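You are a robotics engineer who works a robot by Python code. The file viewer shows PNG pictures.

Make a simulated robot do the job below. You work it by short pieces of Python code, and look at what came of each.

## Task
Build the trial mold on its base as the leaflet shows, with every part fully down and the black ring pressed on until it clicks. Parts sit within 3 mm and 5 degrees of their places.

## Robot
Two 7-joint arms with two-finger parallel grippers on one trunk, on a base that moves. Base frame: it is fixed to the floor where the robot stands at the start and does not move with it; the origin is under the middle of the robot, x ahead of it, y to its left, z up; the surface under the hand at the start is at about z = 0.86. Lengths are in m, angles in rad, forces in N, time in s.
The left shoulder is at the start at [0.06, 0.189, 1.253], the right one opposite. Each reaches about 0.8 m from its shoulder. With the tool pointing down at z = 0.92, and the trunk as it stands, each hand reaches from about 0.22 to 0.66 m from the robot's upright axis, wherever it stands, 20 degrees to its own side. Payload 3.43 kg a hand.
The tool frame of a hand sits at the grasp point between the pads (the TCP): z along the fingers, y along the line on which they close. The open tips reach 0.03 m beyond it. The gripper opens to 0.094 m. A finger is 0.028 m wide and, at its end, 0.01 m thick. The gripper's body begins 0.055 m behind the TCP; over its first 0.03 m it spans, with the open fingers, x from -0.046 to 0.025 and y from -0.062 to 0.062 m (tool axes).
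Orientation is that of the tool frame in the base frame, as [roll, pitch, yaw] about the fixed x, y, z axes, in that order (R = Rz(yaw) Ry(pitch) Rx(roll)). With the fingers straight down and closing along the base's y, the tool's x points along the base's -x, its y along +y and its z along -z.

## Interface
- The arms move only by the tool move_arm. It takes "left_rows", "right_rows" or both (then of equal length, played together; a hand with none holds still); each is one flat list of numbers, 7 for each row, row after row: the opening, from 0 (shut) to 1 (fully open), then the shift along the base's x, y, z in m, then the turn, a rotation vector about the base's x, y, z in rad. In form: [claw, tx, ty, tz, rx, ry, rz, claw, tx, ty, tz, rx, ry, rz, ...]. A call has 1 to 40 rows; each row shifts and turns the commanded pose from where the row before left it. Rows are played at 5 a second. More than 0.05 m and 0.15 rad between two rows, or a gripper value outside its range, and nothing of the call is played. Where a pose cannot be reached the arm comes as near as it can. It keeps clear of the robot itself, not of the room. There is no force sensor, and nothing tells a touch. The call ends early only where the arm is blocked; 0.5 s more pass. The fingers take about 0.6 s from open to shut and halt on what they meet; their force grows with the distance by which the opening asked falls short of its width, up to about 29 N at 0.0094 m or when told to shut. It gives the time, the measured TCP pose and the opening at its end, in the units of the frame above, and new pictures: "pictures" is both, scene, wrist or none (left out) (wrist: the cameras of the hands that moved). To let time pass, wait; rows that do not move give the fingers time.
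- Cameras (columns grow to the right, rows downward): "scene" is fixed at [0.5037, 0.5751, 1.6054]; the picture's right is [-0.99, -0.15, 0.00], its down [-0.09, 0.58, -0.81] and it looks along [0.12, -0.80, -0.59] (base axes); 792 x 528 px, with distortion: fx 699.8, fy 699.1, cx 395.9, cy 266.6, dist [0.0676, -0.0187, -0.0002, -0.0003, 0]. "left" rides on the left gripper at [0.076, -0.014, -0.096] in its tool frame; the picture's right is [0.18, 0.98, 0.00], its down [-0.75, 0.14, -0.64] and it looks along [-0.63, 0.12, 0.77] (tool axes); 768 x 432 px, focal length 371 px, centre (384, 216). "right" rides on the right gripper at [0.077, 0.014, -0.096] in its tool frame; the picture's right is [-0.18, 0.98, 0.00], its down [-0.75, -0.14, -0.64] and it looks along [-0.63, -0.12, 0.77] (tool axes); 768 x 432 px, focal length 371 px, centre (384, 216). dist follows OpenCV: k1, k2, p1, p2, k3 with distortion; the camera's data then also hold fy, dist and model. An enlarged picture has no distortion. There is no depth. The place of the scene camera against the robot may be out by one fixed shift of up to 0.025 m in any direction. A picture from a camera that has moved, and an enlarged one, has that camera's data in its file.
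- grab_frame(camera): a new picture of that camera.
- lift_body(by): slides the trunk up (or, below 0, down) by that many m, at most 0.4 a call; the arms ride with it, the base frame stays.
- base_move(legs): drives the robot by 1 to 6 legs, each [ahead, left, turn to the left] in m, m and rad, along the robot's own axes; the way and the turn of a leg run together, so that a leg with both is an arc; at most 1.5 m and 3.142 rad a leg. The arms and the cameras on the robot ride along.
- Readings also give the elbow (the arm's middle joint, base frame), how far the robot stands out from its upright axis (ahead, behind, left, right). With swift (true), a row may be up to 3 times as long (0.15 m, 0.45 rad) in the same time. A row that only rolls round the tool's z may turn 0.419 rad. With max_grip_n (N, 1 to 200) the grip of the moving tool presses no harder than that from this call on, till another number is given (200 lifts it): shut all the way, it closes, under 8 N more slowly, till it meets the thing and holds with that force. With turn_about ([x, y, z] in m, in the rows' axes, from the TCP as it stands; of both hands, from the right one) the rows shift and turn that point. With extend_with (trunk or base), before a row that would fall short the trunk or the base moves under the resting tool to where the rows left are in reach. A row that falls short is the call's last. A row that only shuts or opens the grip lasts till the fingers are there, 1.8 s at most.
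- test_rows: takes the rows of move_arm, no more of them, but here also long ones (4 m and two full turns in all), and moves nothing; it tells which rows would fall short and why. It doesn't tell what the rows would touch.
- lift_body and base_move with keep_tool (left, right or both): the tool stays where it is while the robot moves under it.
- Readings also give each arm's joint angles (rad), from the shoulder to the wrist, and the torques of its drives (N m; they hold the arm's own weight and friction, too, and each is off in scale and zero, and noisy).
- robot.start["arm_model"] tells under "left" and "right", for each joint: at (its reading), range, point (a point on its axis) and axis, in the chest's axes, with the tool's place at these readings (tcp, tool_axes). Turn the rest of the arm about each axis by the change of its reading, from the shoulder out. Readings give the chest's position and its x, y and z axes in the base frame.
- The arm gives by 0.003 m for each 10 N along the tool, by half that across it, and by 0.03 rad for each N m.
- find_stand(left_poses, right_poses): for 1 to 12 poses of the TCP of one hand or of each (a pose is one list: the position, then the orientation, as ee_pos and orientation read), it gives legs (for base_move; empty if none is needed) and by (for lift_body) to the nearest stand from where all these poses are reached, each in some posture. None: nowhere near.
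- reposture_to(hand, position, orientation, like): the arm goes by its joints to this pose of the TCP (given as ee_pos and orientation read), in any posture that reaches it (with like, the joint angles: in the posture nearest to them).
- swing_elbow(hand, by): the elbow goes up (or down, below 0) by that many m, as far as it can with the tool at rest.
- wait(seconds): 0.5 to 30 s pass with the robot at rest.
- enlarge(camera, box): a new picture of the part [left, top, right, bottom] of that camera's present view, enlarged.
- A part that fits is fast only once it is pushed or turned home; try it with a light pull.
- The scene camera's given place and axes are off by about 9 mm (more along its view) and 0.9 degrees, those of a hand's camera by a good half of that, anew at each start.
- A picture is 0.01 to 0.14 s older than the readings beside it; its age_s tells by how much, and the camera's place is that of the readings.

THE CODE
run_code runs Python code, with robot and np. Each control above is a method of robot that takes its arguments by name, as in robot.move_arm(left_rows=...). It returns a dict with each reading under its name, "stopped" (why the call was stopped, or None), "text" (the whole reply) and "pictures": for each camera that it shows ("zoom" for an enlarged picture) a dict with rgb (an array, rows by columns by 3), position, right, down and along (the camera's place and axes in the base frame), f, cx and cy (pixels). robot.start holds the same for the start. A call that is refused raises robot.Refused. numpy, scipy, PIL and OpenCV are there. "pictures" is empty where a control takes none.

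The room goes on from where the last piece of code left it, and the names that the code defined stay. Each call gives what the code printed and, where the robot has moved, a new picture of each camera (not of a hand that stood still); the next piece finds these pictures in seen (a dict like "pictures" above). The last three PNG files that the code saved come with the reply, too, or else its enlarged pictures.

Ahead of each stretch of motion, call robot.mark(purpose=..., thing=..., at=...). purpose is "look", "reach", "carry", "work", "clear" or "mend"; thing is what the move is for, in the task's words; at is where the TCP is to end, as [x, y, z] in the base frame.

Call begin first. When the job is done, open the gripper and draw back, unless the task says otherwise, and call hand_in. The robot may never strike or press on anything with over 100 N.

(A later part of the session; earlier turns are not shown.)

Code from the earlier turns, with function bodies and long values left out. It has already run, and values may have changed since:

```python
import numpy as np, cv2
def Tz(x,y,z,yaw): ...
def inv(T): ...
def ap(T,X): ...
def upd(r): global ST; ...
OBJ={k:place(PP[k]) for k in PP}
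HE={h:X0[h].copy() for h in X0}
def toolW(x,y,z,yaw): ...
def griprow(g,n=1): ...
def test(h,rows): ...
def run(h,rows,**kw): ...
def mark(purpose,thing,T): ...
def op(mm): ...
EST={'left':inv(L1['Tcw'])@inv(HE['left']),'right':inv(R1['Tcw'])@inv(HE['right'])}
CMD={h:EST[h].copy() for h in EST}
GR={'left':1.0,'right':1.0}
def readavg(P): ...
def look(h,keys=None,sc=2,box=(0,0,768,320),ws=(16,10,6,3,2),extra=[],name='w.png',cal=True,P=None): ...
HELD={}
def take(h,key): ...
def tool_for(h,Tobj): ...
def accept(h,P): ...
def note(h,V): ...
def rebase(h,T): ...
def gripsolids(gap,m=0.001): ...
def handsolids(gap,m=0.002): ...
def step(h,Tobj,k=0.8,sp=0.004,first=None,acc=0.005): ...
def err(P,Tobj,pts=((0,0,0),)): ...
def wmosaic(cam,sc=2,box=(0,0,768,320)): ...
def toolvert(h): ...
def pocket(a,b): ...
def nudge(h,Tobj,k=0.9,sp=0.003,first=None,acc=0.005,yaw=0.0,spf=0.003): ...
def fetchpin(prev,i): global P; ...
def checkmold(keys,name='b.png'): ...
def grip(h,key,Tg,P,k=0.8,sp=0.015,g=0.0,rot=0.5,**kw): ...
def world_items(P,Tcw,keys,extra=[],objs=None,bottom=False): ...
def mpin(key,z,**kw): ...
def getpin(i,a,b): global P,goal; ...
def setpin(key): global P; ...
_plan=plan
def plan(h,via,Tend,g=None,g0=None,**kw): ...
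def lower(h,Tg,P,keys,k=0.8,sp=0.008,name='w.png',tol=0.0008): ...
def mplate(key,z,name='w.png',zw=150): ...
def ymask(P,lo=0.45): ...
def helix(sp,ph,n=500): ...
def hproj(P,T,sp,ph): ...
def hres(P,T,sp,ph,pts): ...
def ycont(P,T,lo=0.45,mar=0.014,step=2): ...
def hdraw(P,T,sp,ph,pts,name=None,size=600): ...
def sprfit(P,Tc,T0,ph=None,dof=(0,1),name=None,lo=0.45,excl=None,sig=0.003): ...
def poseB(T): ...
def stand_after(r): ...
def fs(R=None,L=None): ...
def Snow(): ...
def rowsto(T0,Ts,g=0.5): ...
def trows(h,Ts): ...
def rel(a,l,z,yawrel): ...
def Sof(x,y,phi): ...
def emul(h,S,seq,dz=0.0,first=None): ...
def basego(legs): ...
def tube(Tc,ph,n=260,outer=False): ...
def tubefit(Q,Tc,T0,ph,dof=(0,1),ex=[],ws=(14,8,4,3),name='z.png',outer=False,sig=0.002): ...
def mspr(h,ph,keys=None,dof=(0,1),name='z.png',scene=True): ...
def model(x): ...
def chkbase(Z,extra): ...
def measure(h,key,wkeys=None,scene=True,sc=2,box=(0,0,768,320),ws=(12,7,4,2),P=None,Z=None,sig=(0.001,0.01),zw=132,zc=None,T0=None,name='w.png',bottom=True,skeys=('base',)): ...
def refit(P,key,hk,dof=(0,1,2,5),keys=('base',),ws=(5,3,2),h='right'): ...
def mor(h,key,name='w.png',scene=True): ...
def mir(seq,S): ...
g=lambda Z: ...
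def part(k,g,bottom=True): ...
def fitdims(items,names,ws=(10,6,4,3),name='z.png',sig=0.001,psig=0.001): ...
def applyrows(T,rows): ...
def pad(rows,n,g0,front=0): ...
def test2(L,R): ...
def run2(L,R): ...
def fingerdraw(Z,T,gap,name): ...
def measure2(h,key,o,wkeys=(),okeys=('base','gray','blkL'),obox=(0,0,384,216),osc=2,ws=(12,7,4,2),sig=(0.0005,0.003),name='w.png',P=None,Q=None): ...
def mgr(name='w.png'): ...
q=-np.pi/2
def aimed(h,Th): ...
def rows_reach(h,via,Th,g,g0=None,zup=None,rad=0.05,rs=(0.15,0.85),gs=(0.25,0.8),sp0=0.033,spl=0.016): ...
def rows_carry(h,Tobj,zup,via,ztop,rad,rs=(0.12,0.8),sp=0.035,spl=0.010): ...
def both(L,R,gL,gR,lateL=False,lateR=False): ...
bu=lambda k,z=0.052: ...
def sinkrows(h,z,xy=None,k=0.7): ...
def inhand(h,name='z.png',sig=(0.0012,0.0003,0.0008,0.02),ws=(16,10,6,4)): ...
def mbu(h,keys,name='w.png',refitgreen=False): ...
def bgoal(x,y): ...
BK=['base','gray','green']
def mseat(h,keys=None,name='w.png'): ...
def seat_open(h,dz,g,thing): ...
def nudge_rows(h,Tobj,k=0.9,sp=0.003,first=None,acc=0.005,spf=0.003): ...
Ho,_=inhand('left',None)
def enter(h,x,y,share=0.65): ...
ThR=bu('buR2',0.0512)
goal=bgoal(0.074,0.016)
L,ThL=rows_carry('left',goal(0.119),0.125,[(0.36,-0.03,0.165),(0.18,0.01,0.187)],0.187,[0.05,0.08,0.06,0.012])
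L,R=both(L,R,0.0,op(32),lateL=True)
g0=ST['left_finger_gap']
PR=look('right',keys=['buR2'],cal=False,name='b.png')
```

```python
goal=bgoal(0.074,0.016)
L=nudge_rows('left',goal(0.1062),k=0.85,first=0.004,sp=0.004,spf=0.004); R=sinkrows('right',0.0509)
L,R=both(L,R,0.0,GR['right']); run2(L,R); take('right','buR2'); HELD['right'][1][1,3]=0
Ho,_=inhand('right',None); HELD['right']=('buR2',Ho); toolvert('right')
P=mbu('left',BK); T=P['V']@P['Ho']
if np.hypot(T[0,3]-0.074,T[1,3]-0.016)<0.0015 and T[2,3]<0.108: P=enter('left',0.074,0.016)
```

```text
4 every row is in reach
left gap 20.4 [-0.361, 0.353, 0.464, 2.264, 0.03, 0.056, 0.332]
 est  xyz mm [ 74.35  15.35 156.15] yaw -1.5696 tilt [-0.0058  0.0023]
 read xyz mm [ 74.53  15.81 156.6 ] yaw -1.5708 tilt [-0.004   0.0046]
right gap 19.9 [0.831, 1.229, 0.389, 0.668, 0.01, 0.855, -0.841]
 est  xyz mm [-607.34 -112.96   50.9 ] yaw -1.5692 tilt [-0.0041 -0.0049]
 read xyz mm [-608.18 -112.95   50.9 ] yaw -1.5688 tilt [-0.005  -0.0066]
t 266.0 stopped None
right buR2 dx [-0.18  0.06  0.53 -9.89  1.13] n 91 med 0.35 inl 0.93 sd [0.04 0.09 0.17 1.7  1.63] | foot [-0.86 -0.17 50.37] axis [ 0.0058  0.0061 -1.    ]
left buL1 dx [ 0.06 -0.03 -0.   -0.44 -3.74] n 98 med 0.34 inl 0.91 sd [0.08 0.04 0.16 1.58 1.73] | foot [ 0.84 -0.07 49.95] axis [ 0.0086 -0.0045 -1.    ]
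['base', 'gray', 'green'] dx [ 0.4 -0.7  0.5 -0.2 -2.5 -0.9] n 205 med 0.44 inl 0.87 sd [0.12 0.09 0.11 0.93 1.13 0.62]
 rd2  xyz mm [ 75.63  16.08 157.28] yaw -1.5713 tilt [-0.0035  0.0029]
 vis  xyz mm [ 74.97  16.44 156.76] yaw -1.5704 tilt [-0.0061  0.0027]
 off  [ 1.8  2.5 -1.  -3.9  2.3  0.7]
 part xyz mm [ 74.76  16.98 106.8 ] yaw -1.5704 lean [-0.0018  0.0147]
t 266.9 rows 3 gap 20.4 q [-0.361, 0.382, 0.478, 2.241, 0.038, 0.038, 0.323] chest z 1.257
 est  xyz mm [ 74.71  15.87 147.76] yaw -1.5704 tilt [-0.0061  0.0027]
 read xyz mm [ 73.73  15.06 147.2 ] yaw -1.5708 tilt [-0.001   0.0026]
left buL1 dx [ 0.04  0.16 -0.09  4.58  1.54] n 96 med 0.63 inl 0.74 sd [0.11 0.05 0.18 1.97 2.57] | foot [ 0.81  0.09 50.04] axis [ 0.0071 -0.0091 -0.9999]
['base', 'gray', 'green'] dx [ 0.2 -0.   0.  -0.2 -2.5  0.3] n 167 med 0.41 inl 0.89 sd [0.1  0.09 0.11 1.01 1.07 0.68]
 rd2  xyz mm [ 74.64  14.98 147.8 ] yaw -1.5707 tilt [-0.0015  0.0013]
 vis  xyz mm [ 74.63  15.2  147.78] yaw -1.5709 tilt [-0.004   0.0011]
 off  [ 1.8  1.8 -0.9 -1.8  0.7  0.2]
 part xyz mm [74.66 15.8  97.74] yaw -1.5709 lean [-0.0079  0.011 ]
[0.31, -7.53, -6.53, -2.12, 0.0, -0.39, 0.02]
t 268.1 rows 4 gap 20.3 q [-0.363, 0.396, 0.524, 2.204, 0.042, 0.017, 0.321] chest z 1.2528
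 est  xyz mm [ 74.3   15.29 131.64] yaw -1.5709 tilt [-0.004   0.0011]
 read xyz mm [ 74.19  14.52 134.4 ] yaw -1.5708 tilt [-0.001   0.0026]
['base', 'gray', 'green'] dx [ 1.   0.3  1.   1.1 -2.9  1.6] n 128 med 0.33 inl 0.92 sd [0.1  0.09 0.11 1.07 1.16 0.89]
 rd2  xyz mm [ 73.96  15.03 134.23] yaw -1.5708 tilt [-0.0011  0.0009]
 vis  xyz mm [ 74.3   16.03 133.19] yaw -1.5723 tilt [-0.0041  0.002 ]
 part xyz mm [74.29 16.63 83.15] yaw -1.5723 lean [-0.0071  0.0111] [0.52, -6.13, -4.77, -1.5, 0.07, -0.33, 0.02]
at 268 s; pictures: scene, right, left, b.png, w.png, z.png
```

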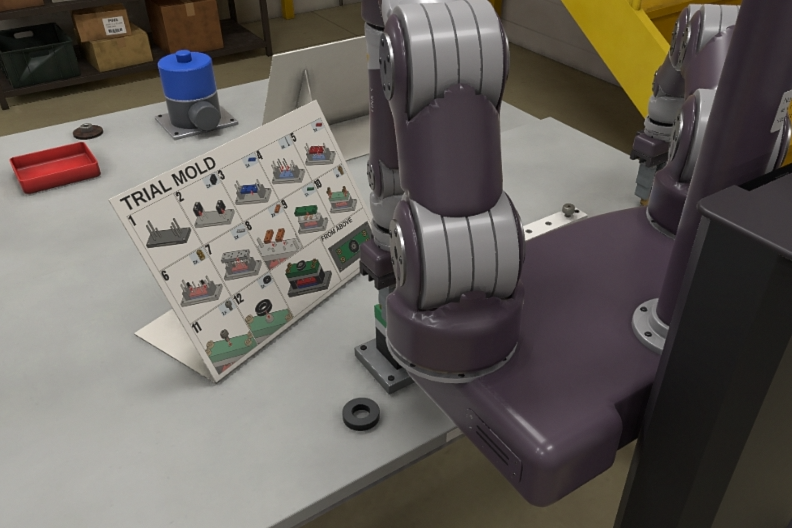

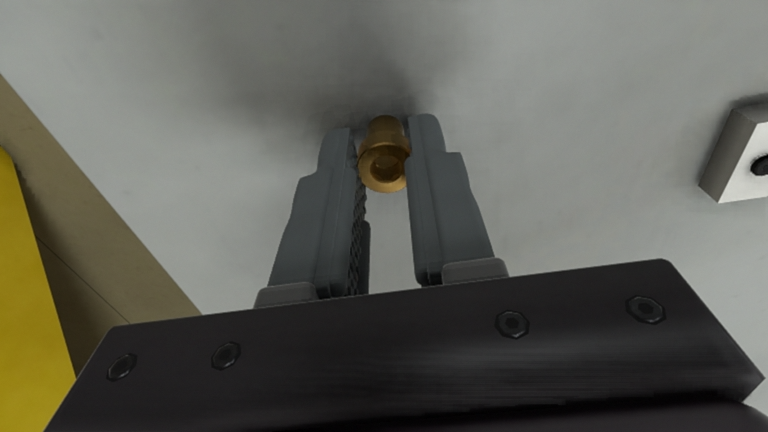

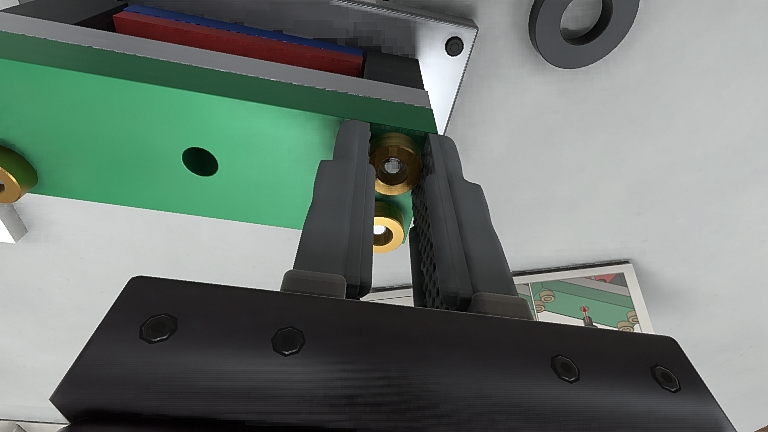

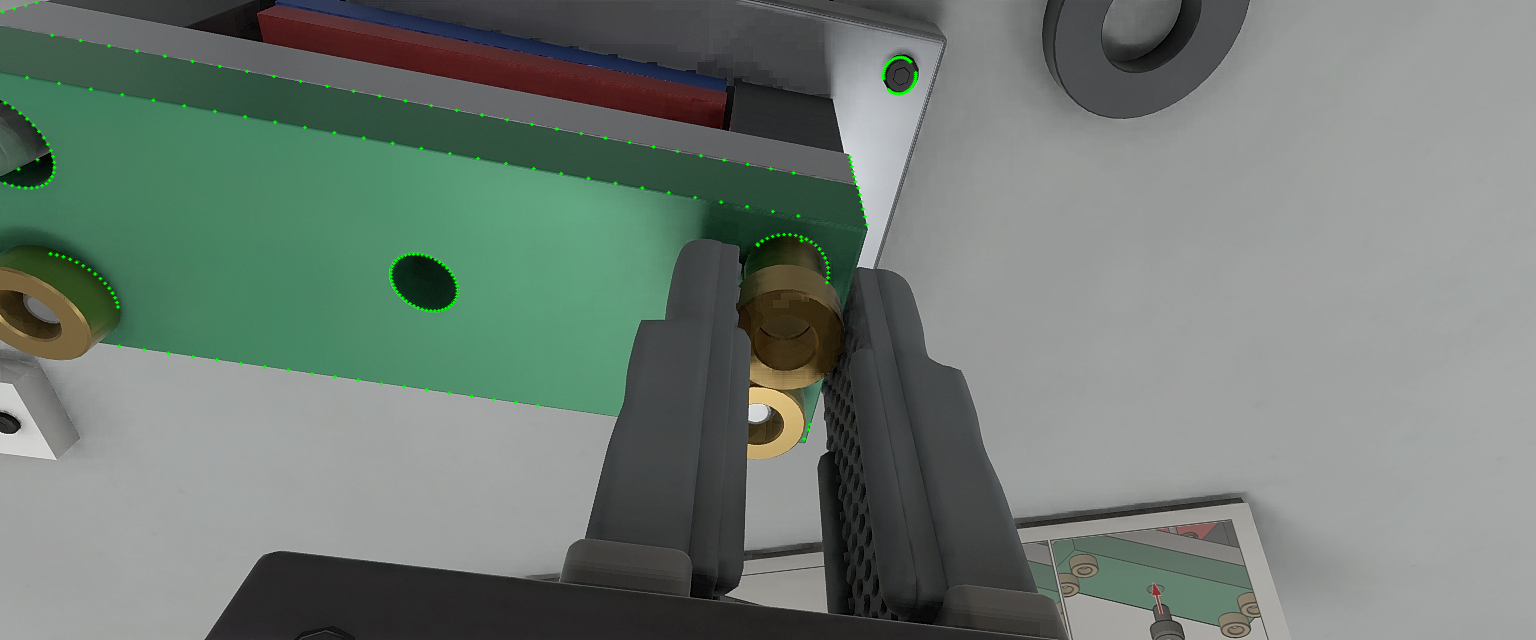

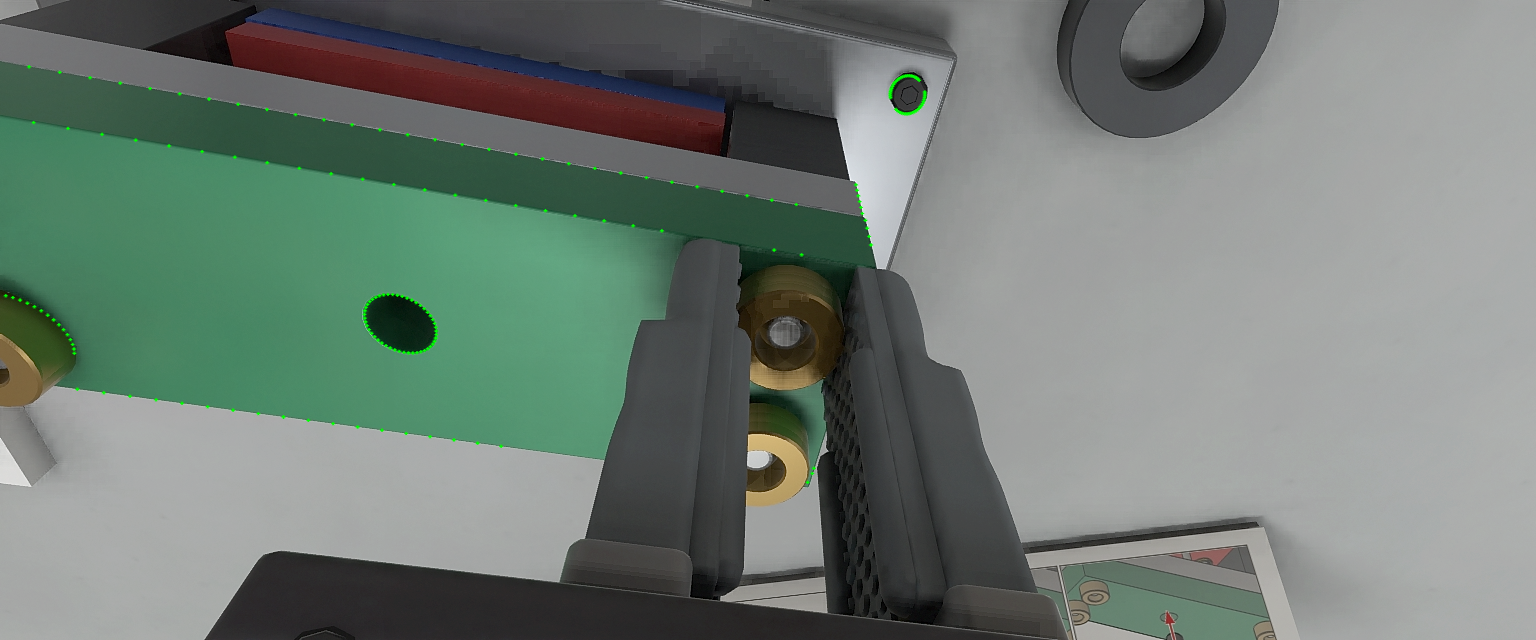

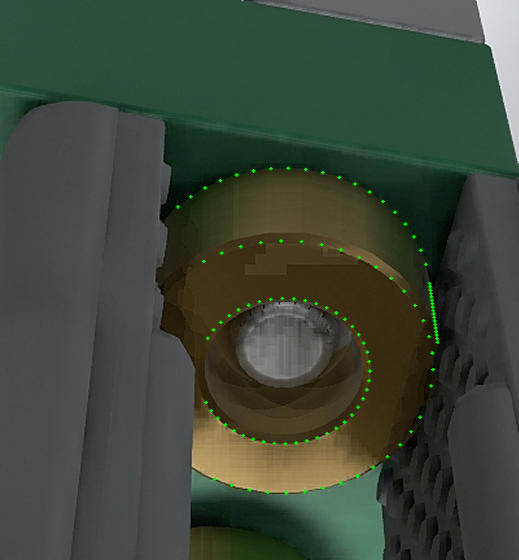

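```python
rx,ry=OBJ['ring'][:2,3]; e=EST['left'][:3,3]
for yw in (-1.9,-2.2,-2.5,-2.8,-3.1):
    Th=toolW(rx,ry,0.032,yw)
    L=rows_reach('left',[(0.16,0.03,0.18),0.13],Th,op(68),zup=0.18,rad=[0.02,0.03,0.02],rs=(0.15,0.6))
    T1=applyrows(EST['left'],L)
    L2=_plan('left',[(rx,ry,0.165),(0,0,0.175)],toolW(0,0,0.135,yw),g=op(52),g0=op(52),T0=T1,rad=[0.03,0.015],speeds=[0.03,0.035,0.012])
    print(yw,len(L),len(L2),test('left',np.vstack([L,L2]))[:200])
```

```text
-1.9 12 13 left hand would fall short: row 5, 6, 7, 9, 13, 14 (row 5: the arm would meet the robot's body; short by 0.016 m and 0.052 rad; another posture of the arm reaches the last pose; with extend_with the r
-2.2 13 13 left hand would fall short: row 7, 8, 10, 14, 15 (row 7: the arm would meet the robot's body; short by 0.028 m and 0.07 rad; another posture of the arm reaches the last pose; with extend_with the robo
-2.5 16 13 every row is in reach
-2.8 18 13 every row is in reach
-3.1 20 13 every row is in reach
at 268 s; pictures: scene
```

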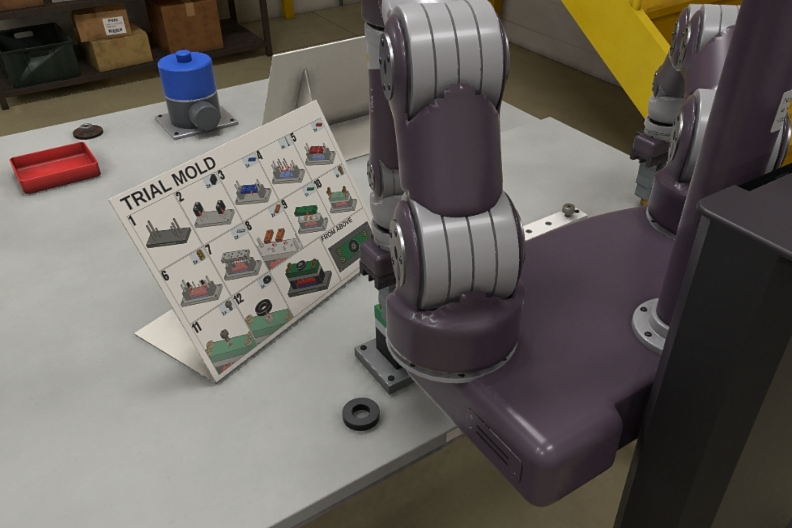

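```python
YR=-2.62
ThL=toolW(rx,ry,0.058,YR)
L=rows_reach('left',[(0.16,0.03,0.18),0.13],ThL,op(68),g0=op(32),zup=0.18,rad=[0.02,0.03,0.02],rs=(0.12,0.68),gs=(0.3,0.8),spl=0.02)
goal=bgoal(-0.074,0.016); EST['right']=CMD['right']@inv(CMD['right'])@EST['right']
R,ThR=rows_carry('right',goal(0.119),0.125,[(-0.36,-0.07,0.17),(-0.18,0.0,0.187)],0.187,[0.06,0.1,0.06,0.012])
L,R=both(L,R,op(32),0.0); g0=ST['right_finger_gap']
seat_open('left',0.0,op(32),'brass bushing'); HELD.pop('left'); OBJ['buL1']=Tz(0.0743,0.0162,0.0828,0)
mark('carry','brass bushing',tool_for('right',goal(0.0828))); run2(L,R); EST['left']=ThL.copy(); EST['right']=ThR.copy(); assert abs(ST['right_finger_gap']-g0)<0.002
PL=look('left',keys=['ring','base','blkL','gray'],cal=False,name='b.png'); note('left',PL['V']); accept('left',PL)
P=mbu('right',BK,refitgreen=True)
```

```text
22 every row is in reach
t 268.6 rows 1 gap 31.9 q [-0.361, 0.374, 0.555, 2.183, 0.051, 0.028, 0.316] chest z 1.2513
 est  xyz mm [ 74.3   16.03 133.19] yaw -1.5723 tilt [-0.0041  0.002 ]
 read xyz mm [ 74.15  14.02 133.9 ] yaw -1.5658 tilt [ 0.     -0.0006]
left gap 68.2 [0.021, -0.131, 1.613, 1.642, -0.367, 0.016, -0.702]
 est  xyz mm [169.54  63.57  60.55] yaw -2.6218 tilt [-0.0023  0.0008]
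 read xyz mm [169.3   66.65  57.6 ] yaw -2.6178 tilt [-0.0027 -0.0085]
right gap 19.8 [-0.543, 0.021, 0.913, 1.895, 0.009, 0.309, 0.531]
 est  xyz mm [-73.37  17.84 169.81] yaw -1.5693 tilt [-0.0034 -0.0036]
 read xyz mm [-74.33  17.47 168.2 ] yaw -1.5678 tilt [ 0.001  -0.0026]
t 274.1 stopped None
['ring', 'base', 'blkL'] dx [ 0.7 -1.  -0.   0.9 -2.2 -1.1] n 133 med 0.45 inl 0.89 sd [0.08 0.1  0.17 1.91 1.65 1.29]
 rd2  xyz mm [169.64  65.68  57.48] yaw -2.6175 tilt [-0.0023 -0.0067]
 vis  xyz mm [169.73  66.91  57.52] yaw -2.6164 tilt [-0.0026 -0.0044]
 off  [ 1.9  5.9 -2.4  0.  -2.8  4.2]
right buR2 dx [-0.01  0.02  0.04 -5.35 -4.05] n 86 med 0.44 inl 0.85 sd [0.08 0.04 0.16 1.49 1.76] | foot [-0.85 -0.16 50.33] axis [ 0.004   0.0053 -1.    ]
['base', 'gray', 'green'] dx [ 0.9 -0.3  0.4  0.5 -1.1 -1.8] n 163 med 0.37 inl 0.83 sd [0.13 0.1  0.14 0.98 1.27 0.67]
 rd2  xyz mm [-73.33  17.86 168.9 ] yaw -1.5688 tilt [ 0.0005 -0.0023]
 vis  xyz mm [-73.61  18.78 168.47] yaw -1.5671 tilt [-0.0007 -0.0018]
[-0.   -1.09  0.51 -1.31 -3.   -1.47  0.   -0.   -0.97 -0.11 -0.41  1.42] med 0.41 [0.24 0.18 0.5  1.42 1.54 1.06 0.2  0.2  0.12 0.2  0.55 1.2 ]
green xyz mm [-0.19  0.47 80.14] yaw 0.0021 lean [0. 0.]
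['base', 'gray', 'green'] dx [ 0.8 -1.3  0.9 -0.1 -3.  -3. ] n 184 med 0.39 inl 0.82 sd [0.13 0.1  0.13 0.99 1.17 0.68]
 rd2  xyz mm [-73.33  17.86 168.9 ] yaw -1.5688 tilt [ 0.0005 -0.0023]
 vis  xyz mm [-74.63  18.67 167.97] yaw -1.5658 tilt [-0.0025 -0.0024]
 off  [ 2.4  3.8  1.1 -1.2 -4.2  6.4]
 part xyz mm [-74.66  17.68 117.64] yaw -1.5658 lean [0.0029 0.0066]
at 274 s; pictures: scene, right, left, b.png, w.png, z.png
```

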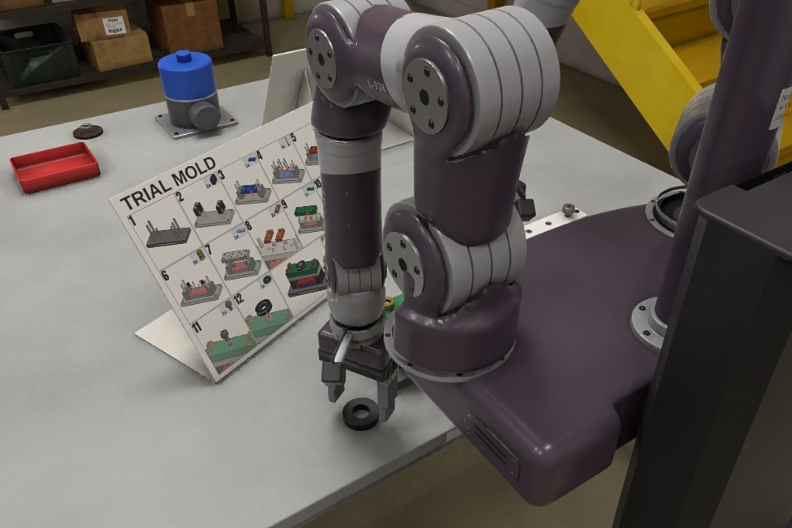

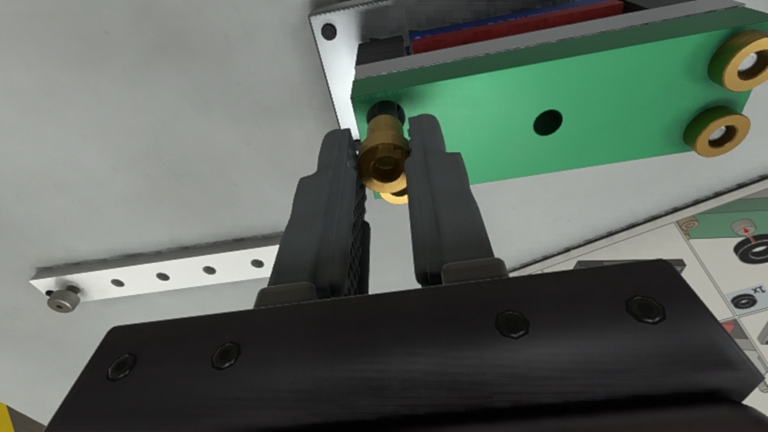

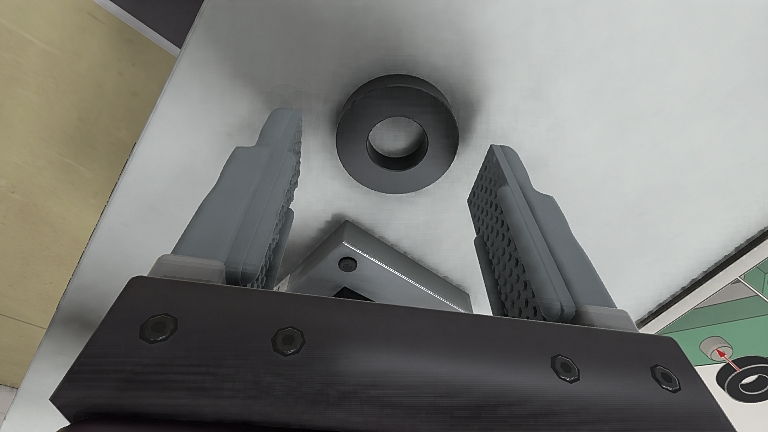

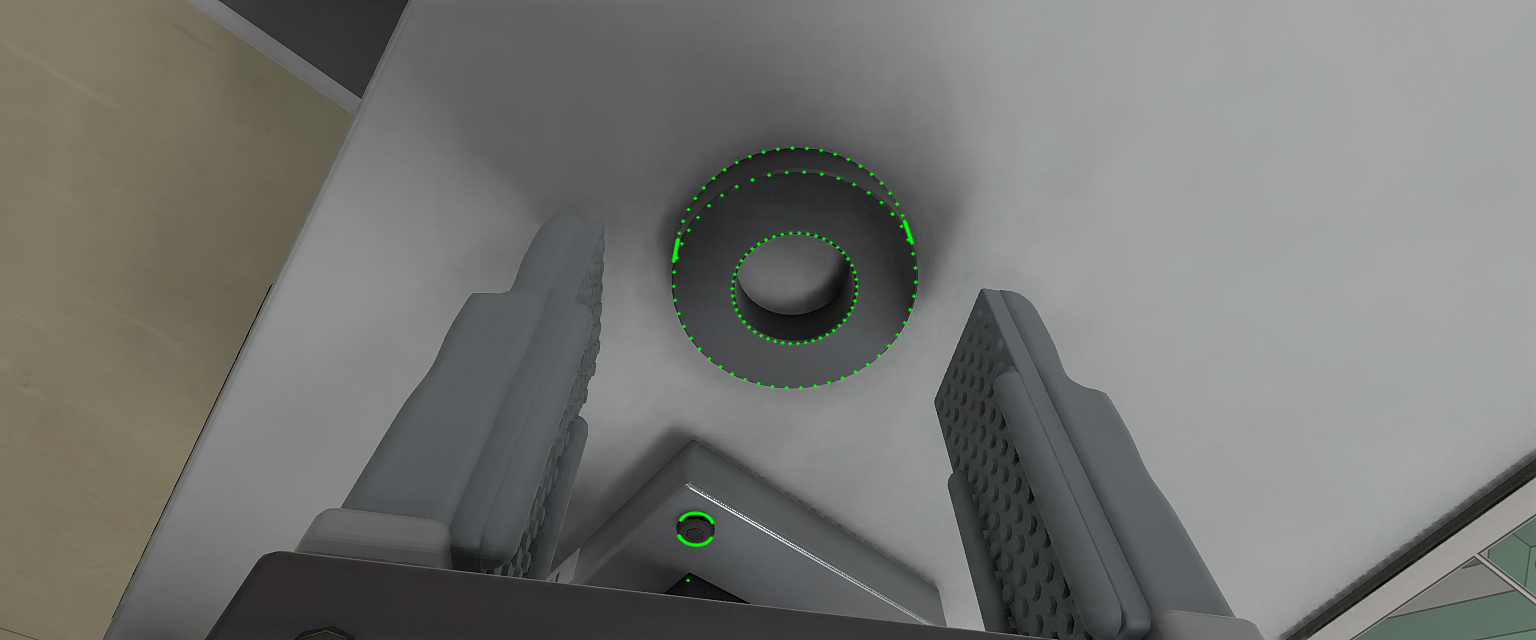

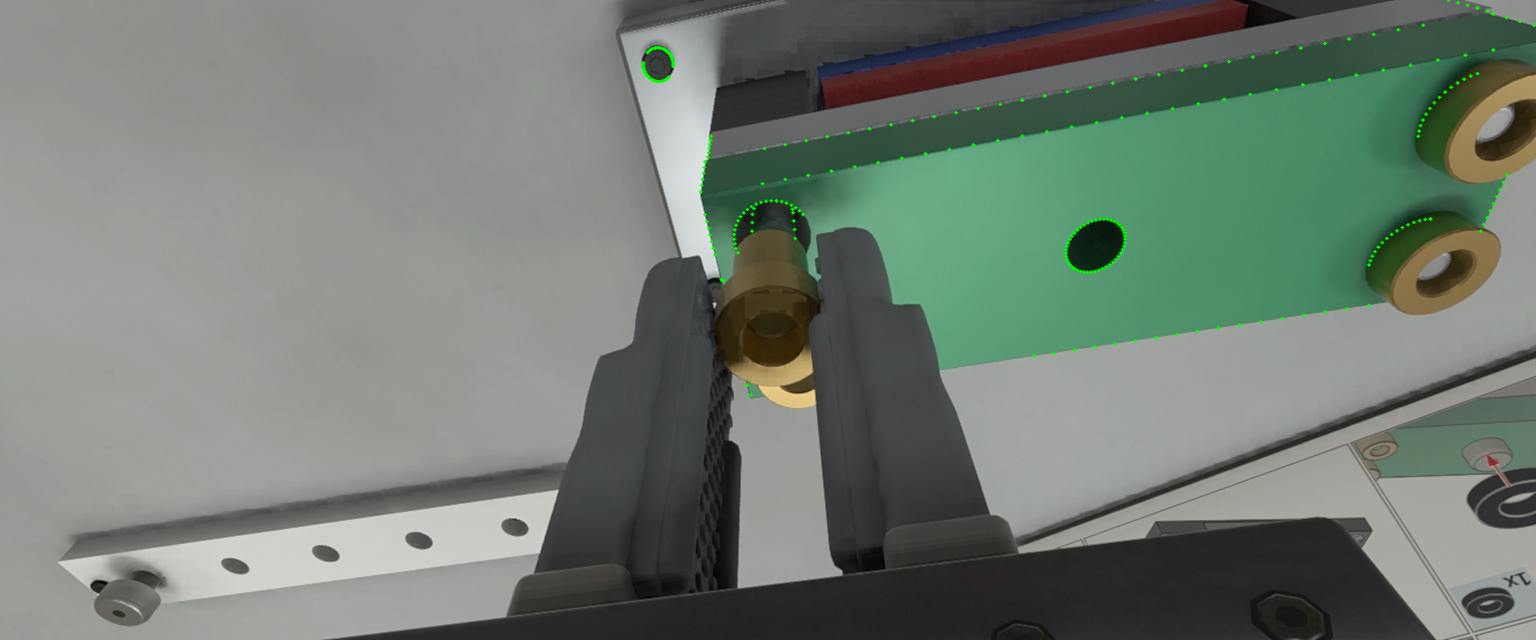

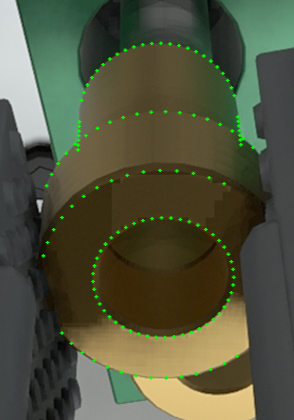

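```python
_look=look
def look(h,keys=None,extra=[],P=None,sc=2,box=(0,0,768,320),**kw):
    P=P or wmosaic(h,sc,box); C=inv(readavg(P)@HE[h])
    ex=list(extra)+[(C@OBJ[k]@Tz(0,0,0,0),('y',0,0,0.0125,0.0195,0.031)) for k in OBJ if k[:2]=='bu' and k not in (keys or []) and OBJ[k][2,3]>0.05]
    return _look(h,keys=keys,extra=ex,P=P,**kw)
OBJ['green'][2,3]=0.0806
P=mbu('right',BK,refitgreen=False); goal=bgoal(-0.074,0.016)
run('right',nudge_rows('right',goal(0.1062),k=0.85,first=0.004,sp=0.004,spf=0.004))
P=mbu('right',BK); T=P['V']@P['Ho']
if np.hypot(T[0,3]+0.074,T[1,3]-0.016)<0.0015 and T[2,3]<0.108: P=enter('right',-0.074,0.016)
```

```text
right buR2 dx [-0.   -0.    0.01 -0.04 -0.08] n 86 med 0.44 inl 0.86 sd [0.08 0.04 0.16 1.48 1.75] | foot [-0.85 -0.16 50.32] axis [ 0.0041  0.0054 -1.    ]
['base', 'gray', 'green'] dx [ 0.7 -1.3  0.5 -0.1 -1.9 -3.3] n 163 med 0.44 inl 0.89 sd [0.13 0.1  0.13 0.99 1.16 0.68]
 rd2  xyz mm [-73.33  17.86 168.9 ] yaw -1.5688 tilt [ 0.0005 -0.0023]
 vis  xyz mm [-74.63  18.6  168.42] yaw -1.5655 tilt [-0.0014 -0.0024]
 off  [ 2.4  3.7  1.6 -0.1 -4.2  6.7]
 part xyz mm [-74.67  17.67 118.09] yaw -1.5655 lean [0.003  0.0056]
t 275.2 rows 4 gap 19.8 q [-0.541, 0.056, 0.923, 1.869, 0.007, 0.293, 0.531] chest z 1.2557
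 est  xyz mm [-74.13  17.27 156.52] yaw -1.5655 tilt [-0.0014 -0.0024]
 read xyz mm [-73.23  13.29 160.5 ] yaw -1.5678 tilt [ 0.003  -0.0006]
right buR2 dx [ 0.03 -0.02 -0.02 -0.8  -1.13] n 87 med 0.39 inl 0.89 sd [0.08 0.04 0.16 1.55 1.78] | foot [-0.88 -0.18 50.34] axis [ 0.0053  0.0062 -1.    ]
['base', 'gray', 'green'] dx [ 1.9 -0.7  0.3 -0.3 -2.5 -2.8] n 152 med 0.43 inl 0.89 sd [0.12 0.09 0.13 0.99 1.16 0.68]
 rd2  xyz mm [-72.38  13.65 159.85] yaw -1.5682 tilt [ 0.0035 -0.0006]
 vis  xyz mm [-73.07  15.56 159.51] yaw -1.5654 tilt [ 0.001  -0.0009]
 off  [ 3.4  2.   4.5  2.3 -2.8  6.8]
 part xyz mm [-73.2   14.73 109.17] yaw -1.5654 lean [0.0052 0.0043]
at 275 s; pictures: scene, right, w.png, z.png
```

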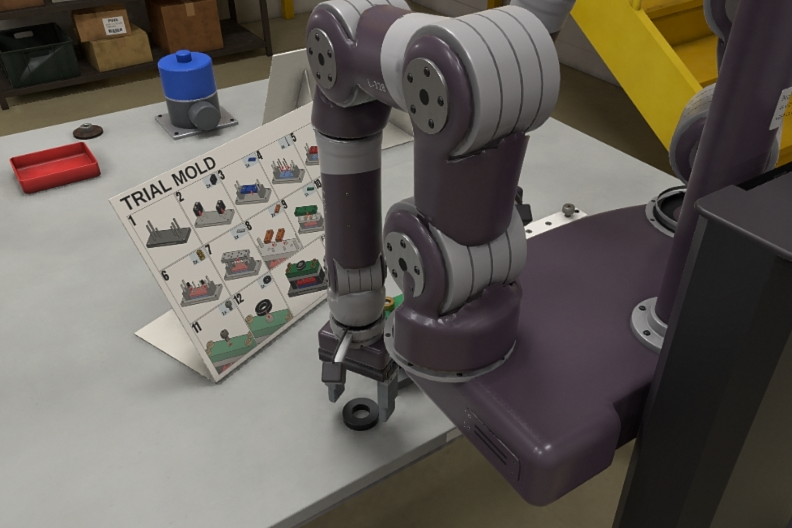

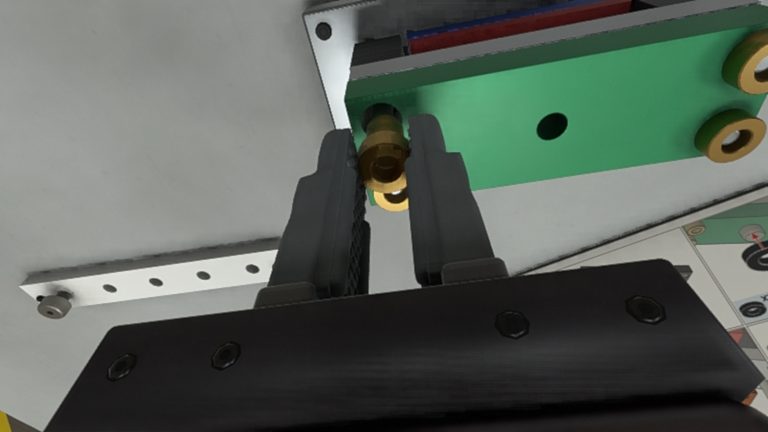

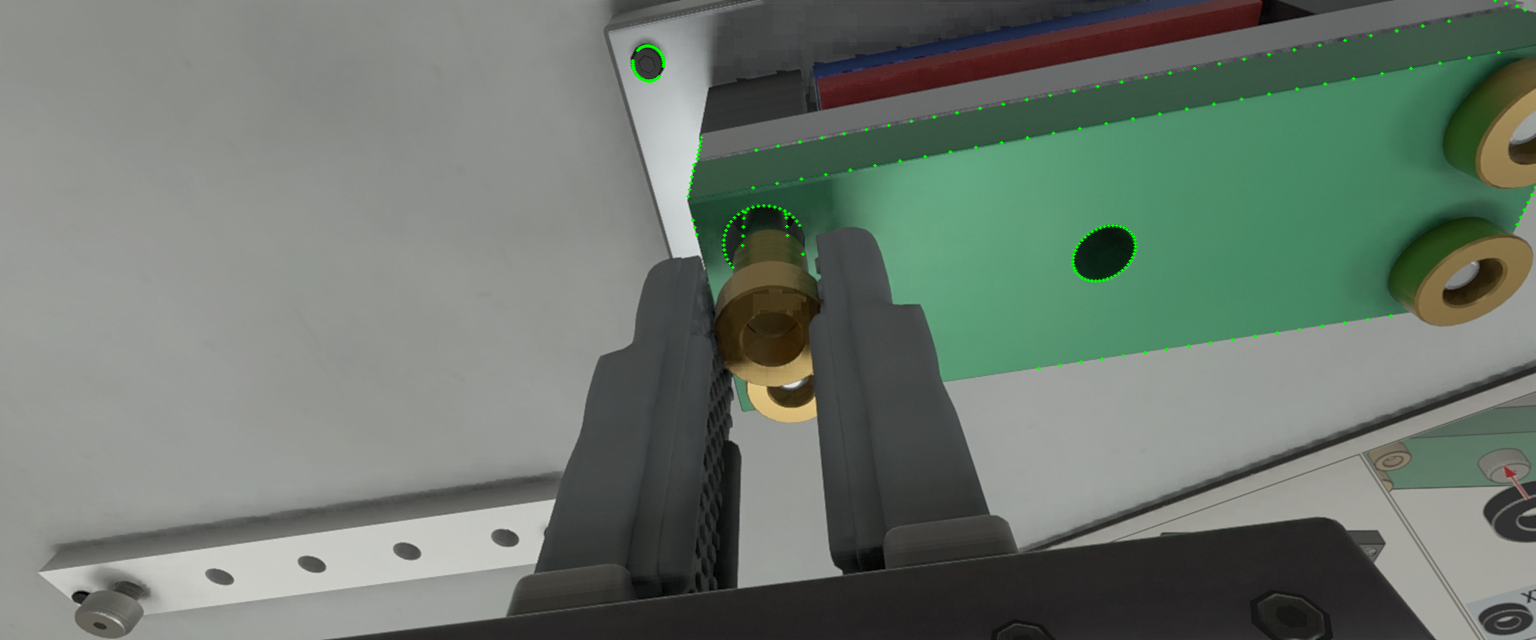

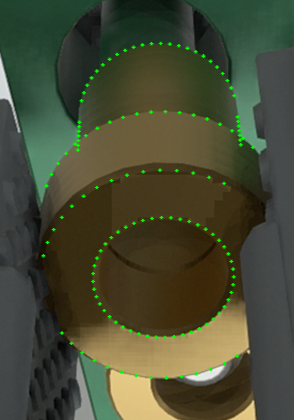

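```python
print(ST['right_joint torques'])
Te=EST['right'].copy(); e=Te[:3,3].copy(); d=np.array([-0.0007,0.0013,0]); Te[:3,3]+=d+[0,0,-0.002]
run('right',plan('right',[e+d+[0,0,0.0002]],Te,speeds=[0.0016,0.002],acc=0.002,rad=0.0003))
P=mbu('right',BK); print(ST['right_joint torques'])
```

```text
[-0.64, -11.37, -7.58, -1.79, -0.09, -0.12, -0.05]
t 275.9 rows 2 gap 19.8 q [-0.543, 0.056, 0.93, 1.873, 0.007, 0.279, 0.532] chest z 1.2557
 est  xyz mm [-73.77  16.86 157.51] yaw -1.5654 tilt [ 0.001  -0.0009]
 read xyz mm [-74.56  16.61 157.8 ] yaw -1.5678 tilt [ 0.001  -0.0006]
right buR2 dx [-0.03  0.01  0.02  0.2   1.01] n 88 med 0.42 inl 0.88 sd [0.08 0.04 0.16 1.58 1.75] | foot [-0.85 -0.17 50.32] axis [ 0.0042  0.006  -1.    ]
['base', 'gray', 'green'] dx [ 1.4 -0.5  0.6 -0.5 -2.8 -2.7] n 144 med 0.43 inl 0.88 sd [0.12 0.1  0.13 1.09 1.18 0.78]
 rd2  xyz mm [-73.31  16.12 157.63] yaw -1.5690 tilt [ 0.0007 -0.0013]
 vis  xyz mm [-73.85  17.54 157.02] yaw -1.5663 tilt [-0.0022 -0.0018]
 off  [ 3.3  2.7  4.1 -0.8 -3.6  5.9]
 part xyz mm [-73.93  16.59 106.71] yaw -1.5663 lean [0.0042 0.0064]
[-0.8, -10.25, -7.22, -1.75, -0.1, 0.04, -0.05]
at 276 s; pictures: scene, w.png, z.png
```

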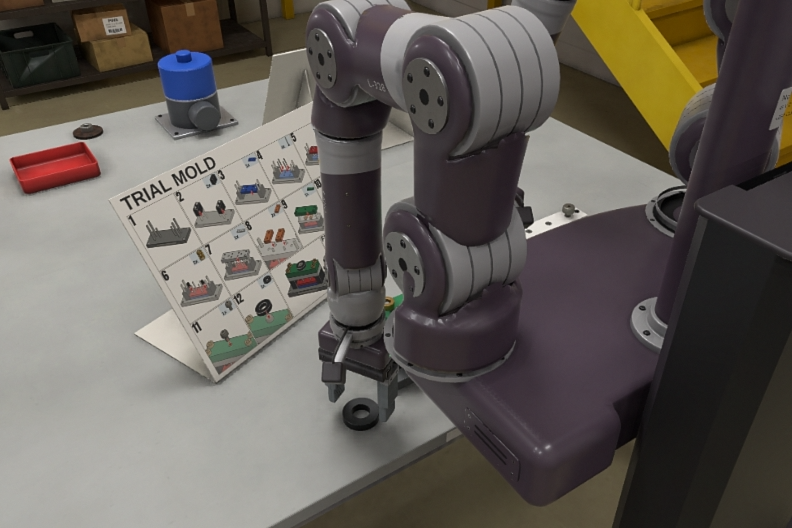

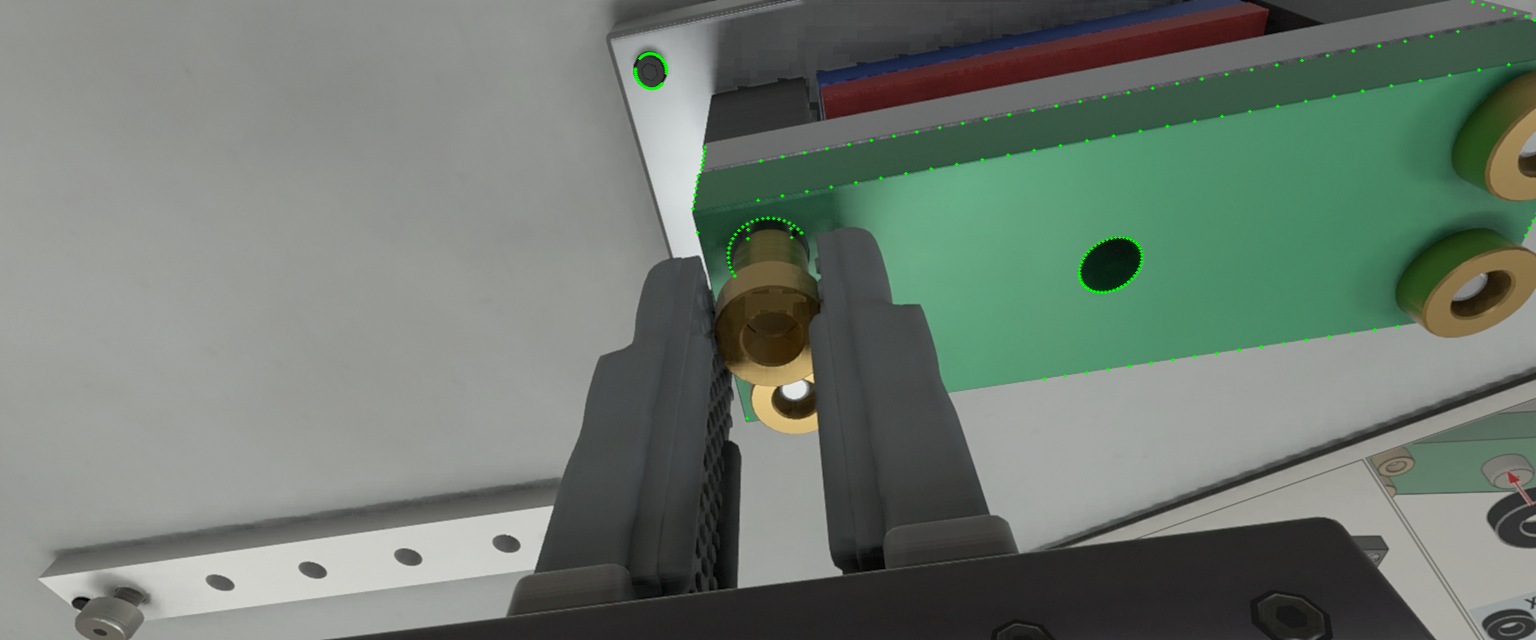

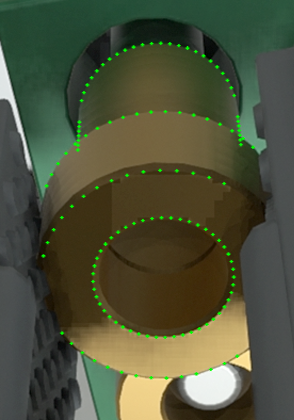

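```python
EST['right'][2,3]-=0.001   # the arm still lags its aim a little
P=enter('right',-0.074,0.016)
```

```text
t 276.9 rows 3 gap 19.8 q [-0.543, 0.08, 0.941, 1.855, 0.009, 0.265, 0.529] chest z 1.2557
 est  xyz mm [-74.07  17.16 148.11] yaw -1.5663 tilt [-0.0022 -0.0018]
 read xyz mm [-73.87  16.93 150.3 ] yaw -1.5678 tilt [ 0.003  -0.0006]
right buR2 dx [-0.02 -0.04  0.02 -1.63 -0.22] n 89 med 0.46 inl 0.83 sd [0.1  0.05 0.16 1.69 2.19] | foot [-0.83 -0.21 50.29] axis [ 0.0045  0.0076 -1.    ]
['base', 'gray', 'green'] dx [ 1.2 -0.4  0.5 -0.8 -3.  -3. ] n 140 med 0.40 inl 0.88 sd [0.11 0.1  0.13 1.19 1.15 0.82]
 rd2  xyz mm [-73.21  15.7  150.31] yaw -1.5689 tilt [0.0034 0.    ]
 vis  xyz mm [-73.57  16.88 149.84] yaw -1.5658 tilt [ 0.0004 -0.0008]
 off  [ 3.8  2.4  4.8  1.7 -2.6  6.4]
 part xyz mm [-73.74  16.07  99.54] yaw -1.5658 lean [0.0068 0.0041]
[0.6, -11.84, -7.49, -1.88, -0.03, -0.34, -0.12]
t 278.2 rows 4 gap 19.8 q [-0.539, 0.126, 0.967, 1.827, 0.014, 0.218, 0.524] chest z 1.2549
 est  xyz mm [-73.7   16.85 131.89] yaw -1.5658 tilt [ 0.0004 -0.0008]
 read xyz mm [-74.11  16.21 133.2 ] yaw -1.5678 tilt [ 0.001  -0.0026]
['base', 'gray', 'green'] dx [ 1.  -0.8 -0.  -0.9 -3.2 -2.8] n 115 med 0.36 inl 0.90 sd [0.11 0.11 0.12 1.25 1.21 1.01]
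 rd2  xyz mm [-73.09  16.13 133.72] yaw -1.5693 tilt [ 0.0002 -0.0022]
 vis  xyz mm [-73.92  17.14 133.76] yaw -1.5665 tilt [-0.003  -0.0031]
 part xyz mm [-73.97  16.16  83.47] yaw -1.5665 lean [0.0044 0.0075] [-0.17, -9.05, -5.99, -0.73, -0.15, -0.16, -0.05]
at 278 s; pictures: scene, right, b.png, w.png, z.png
```

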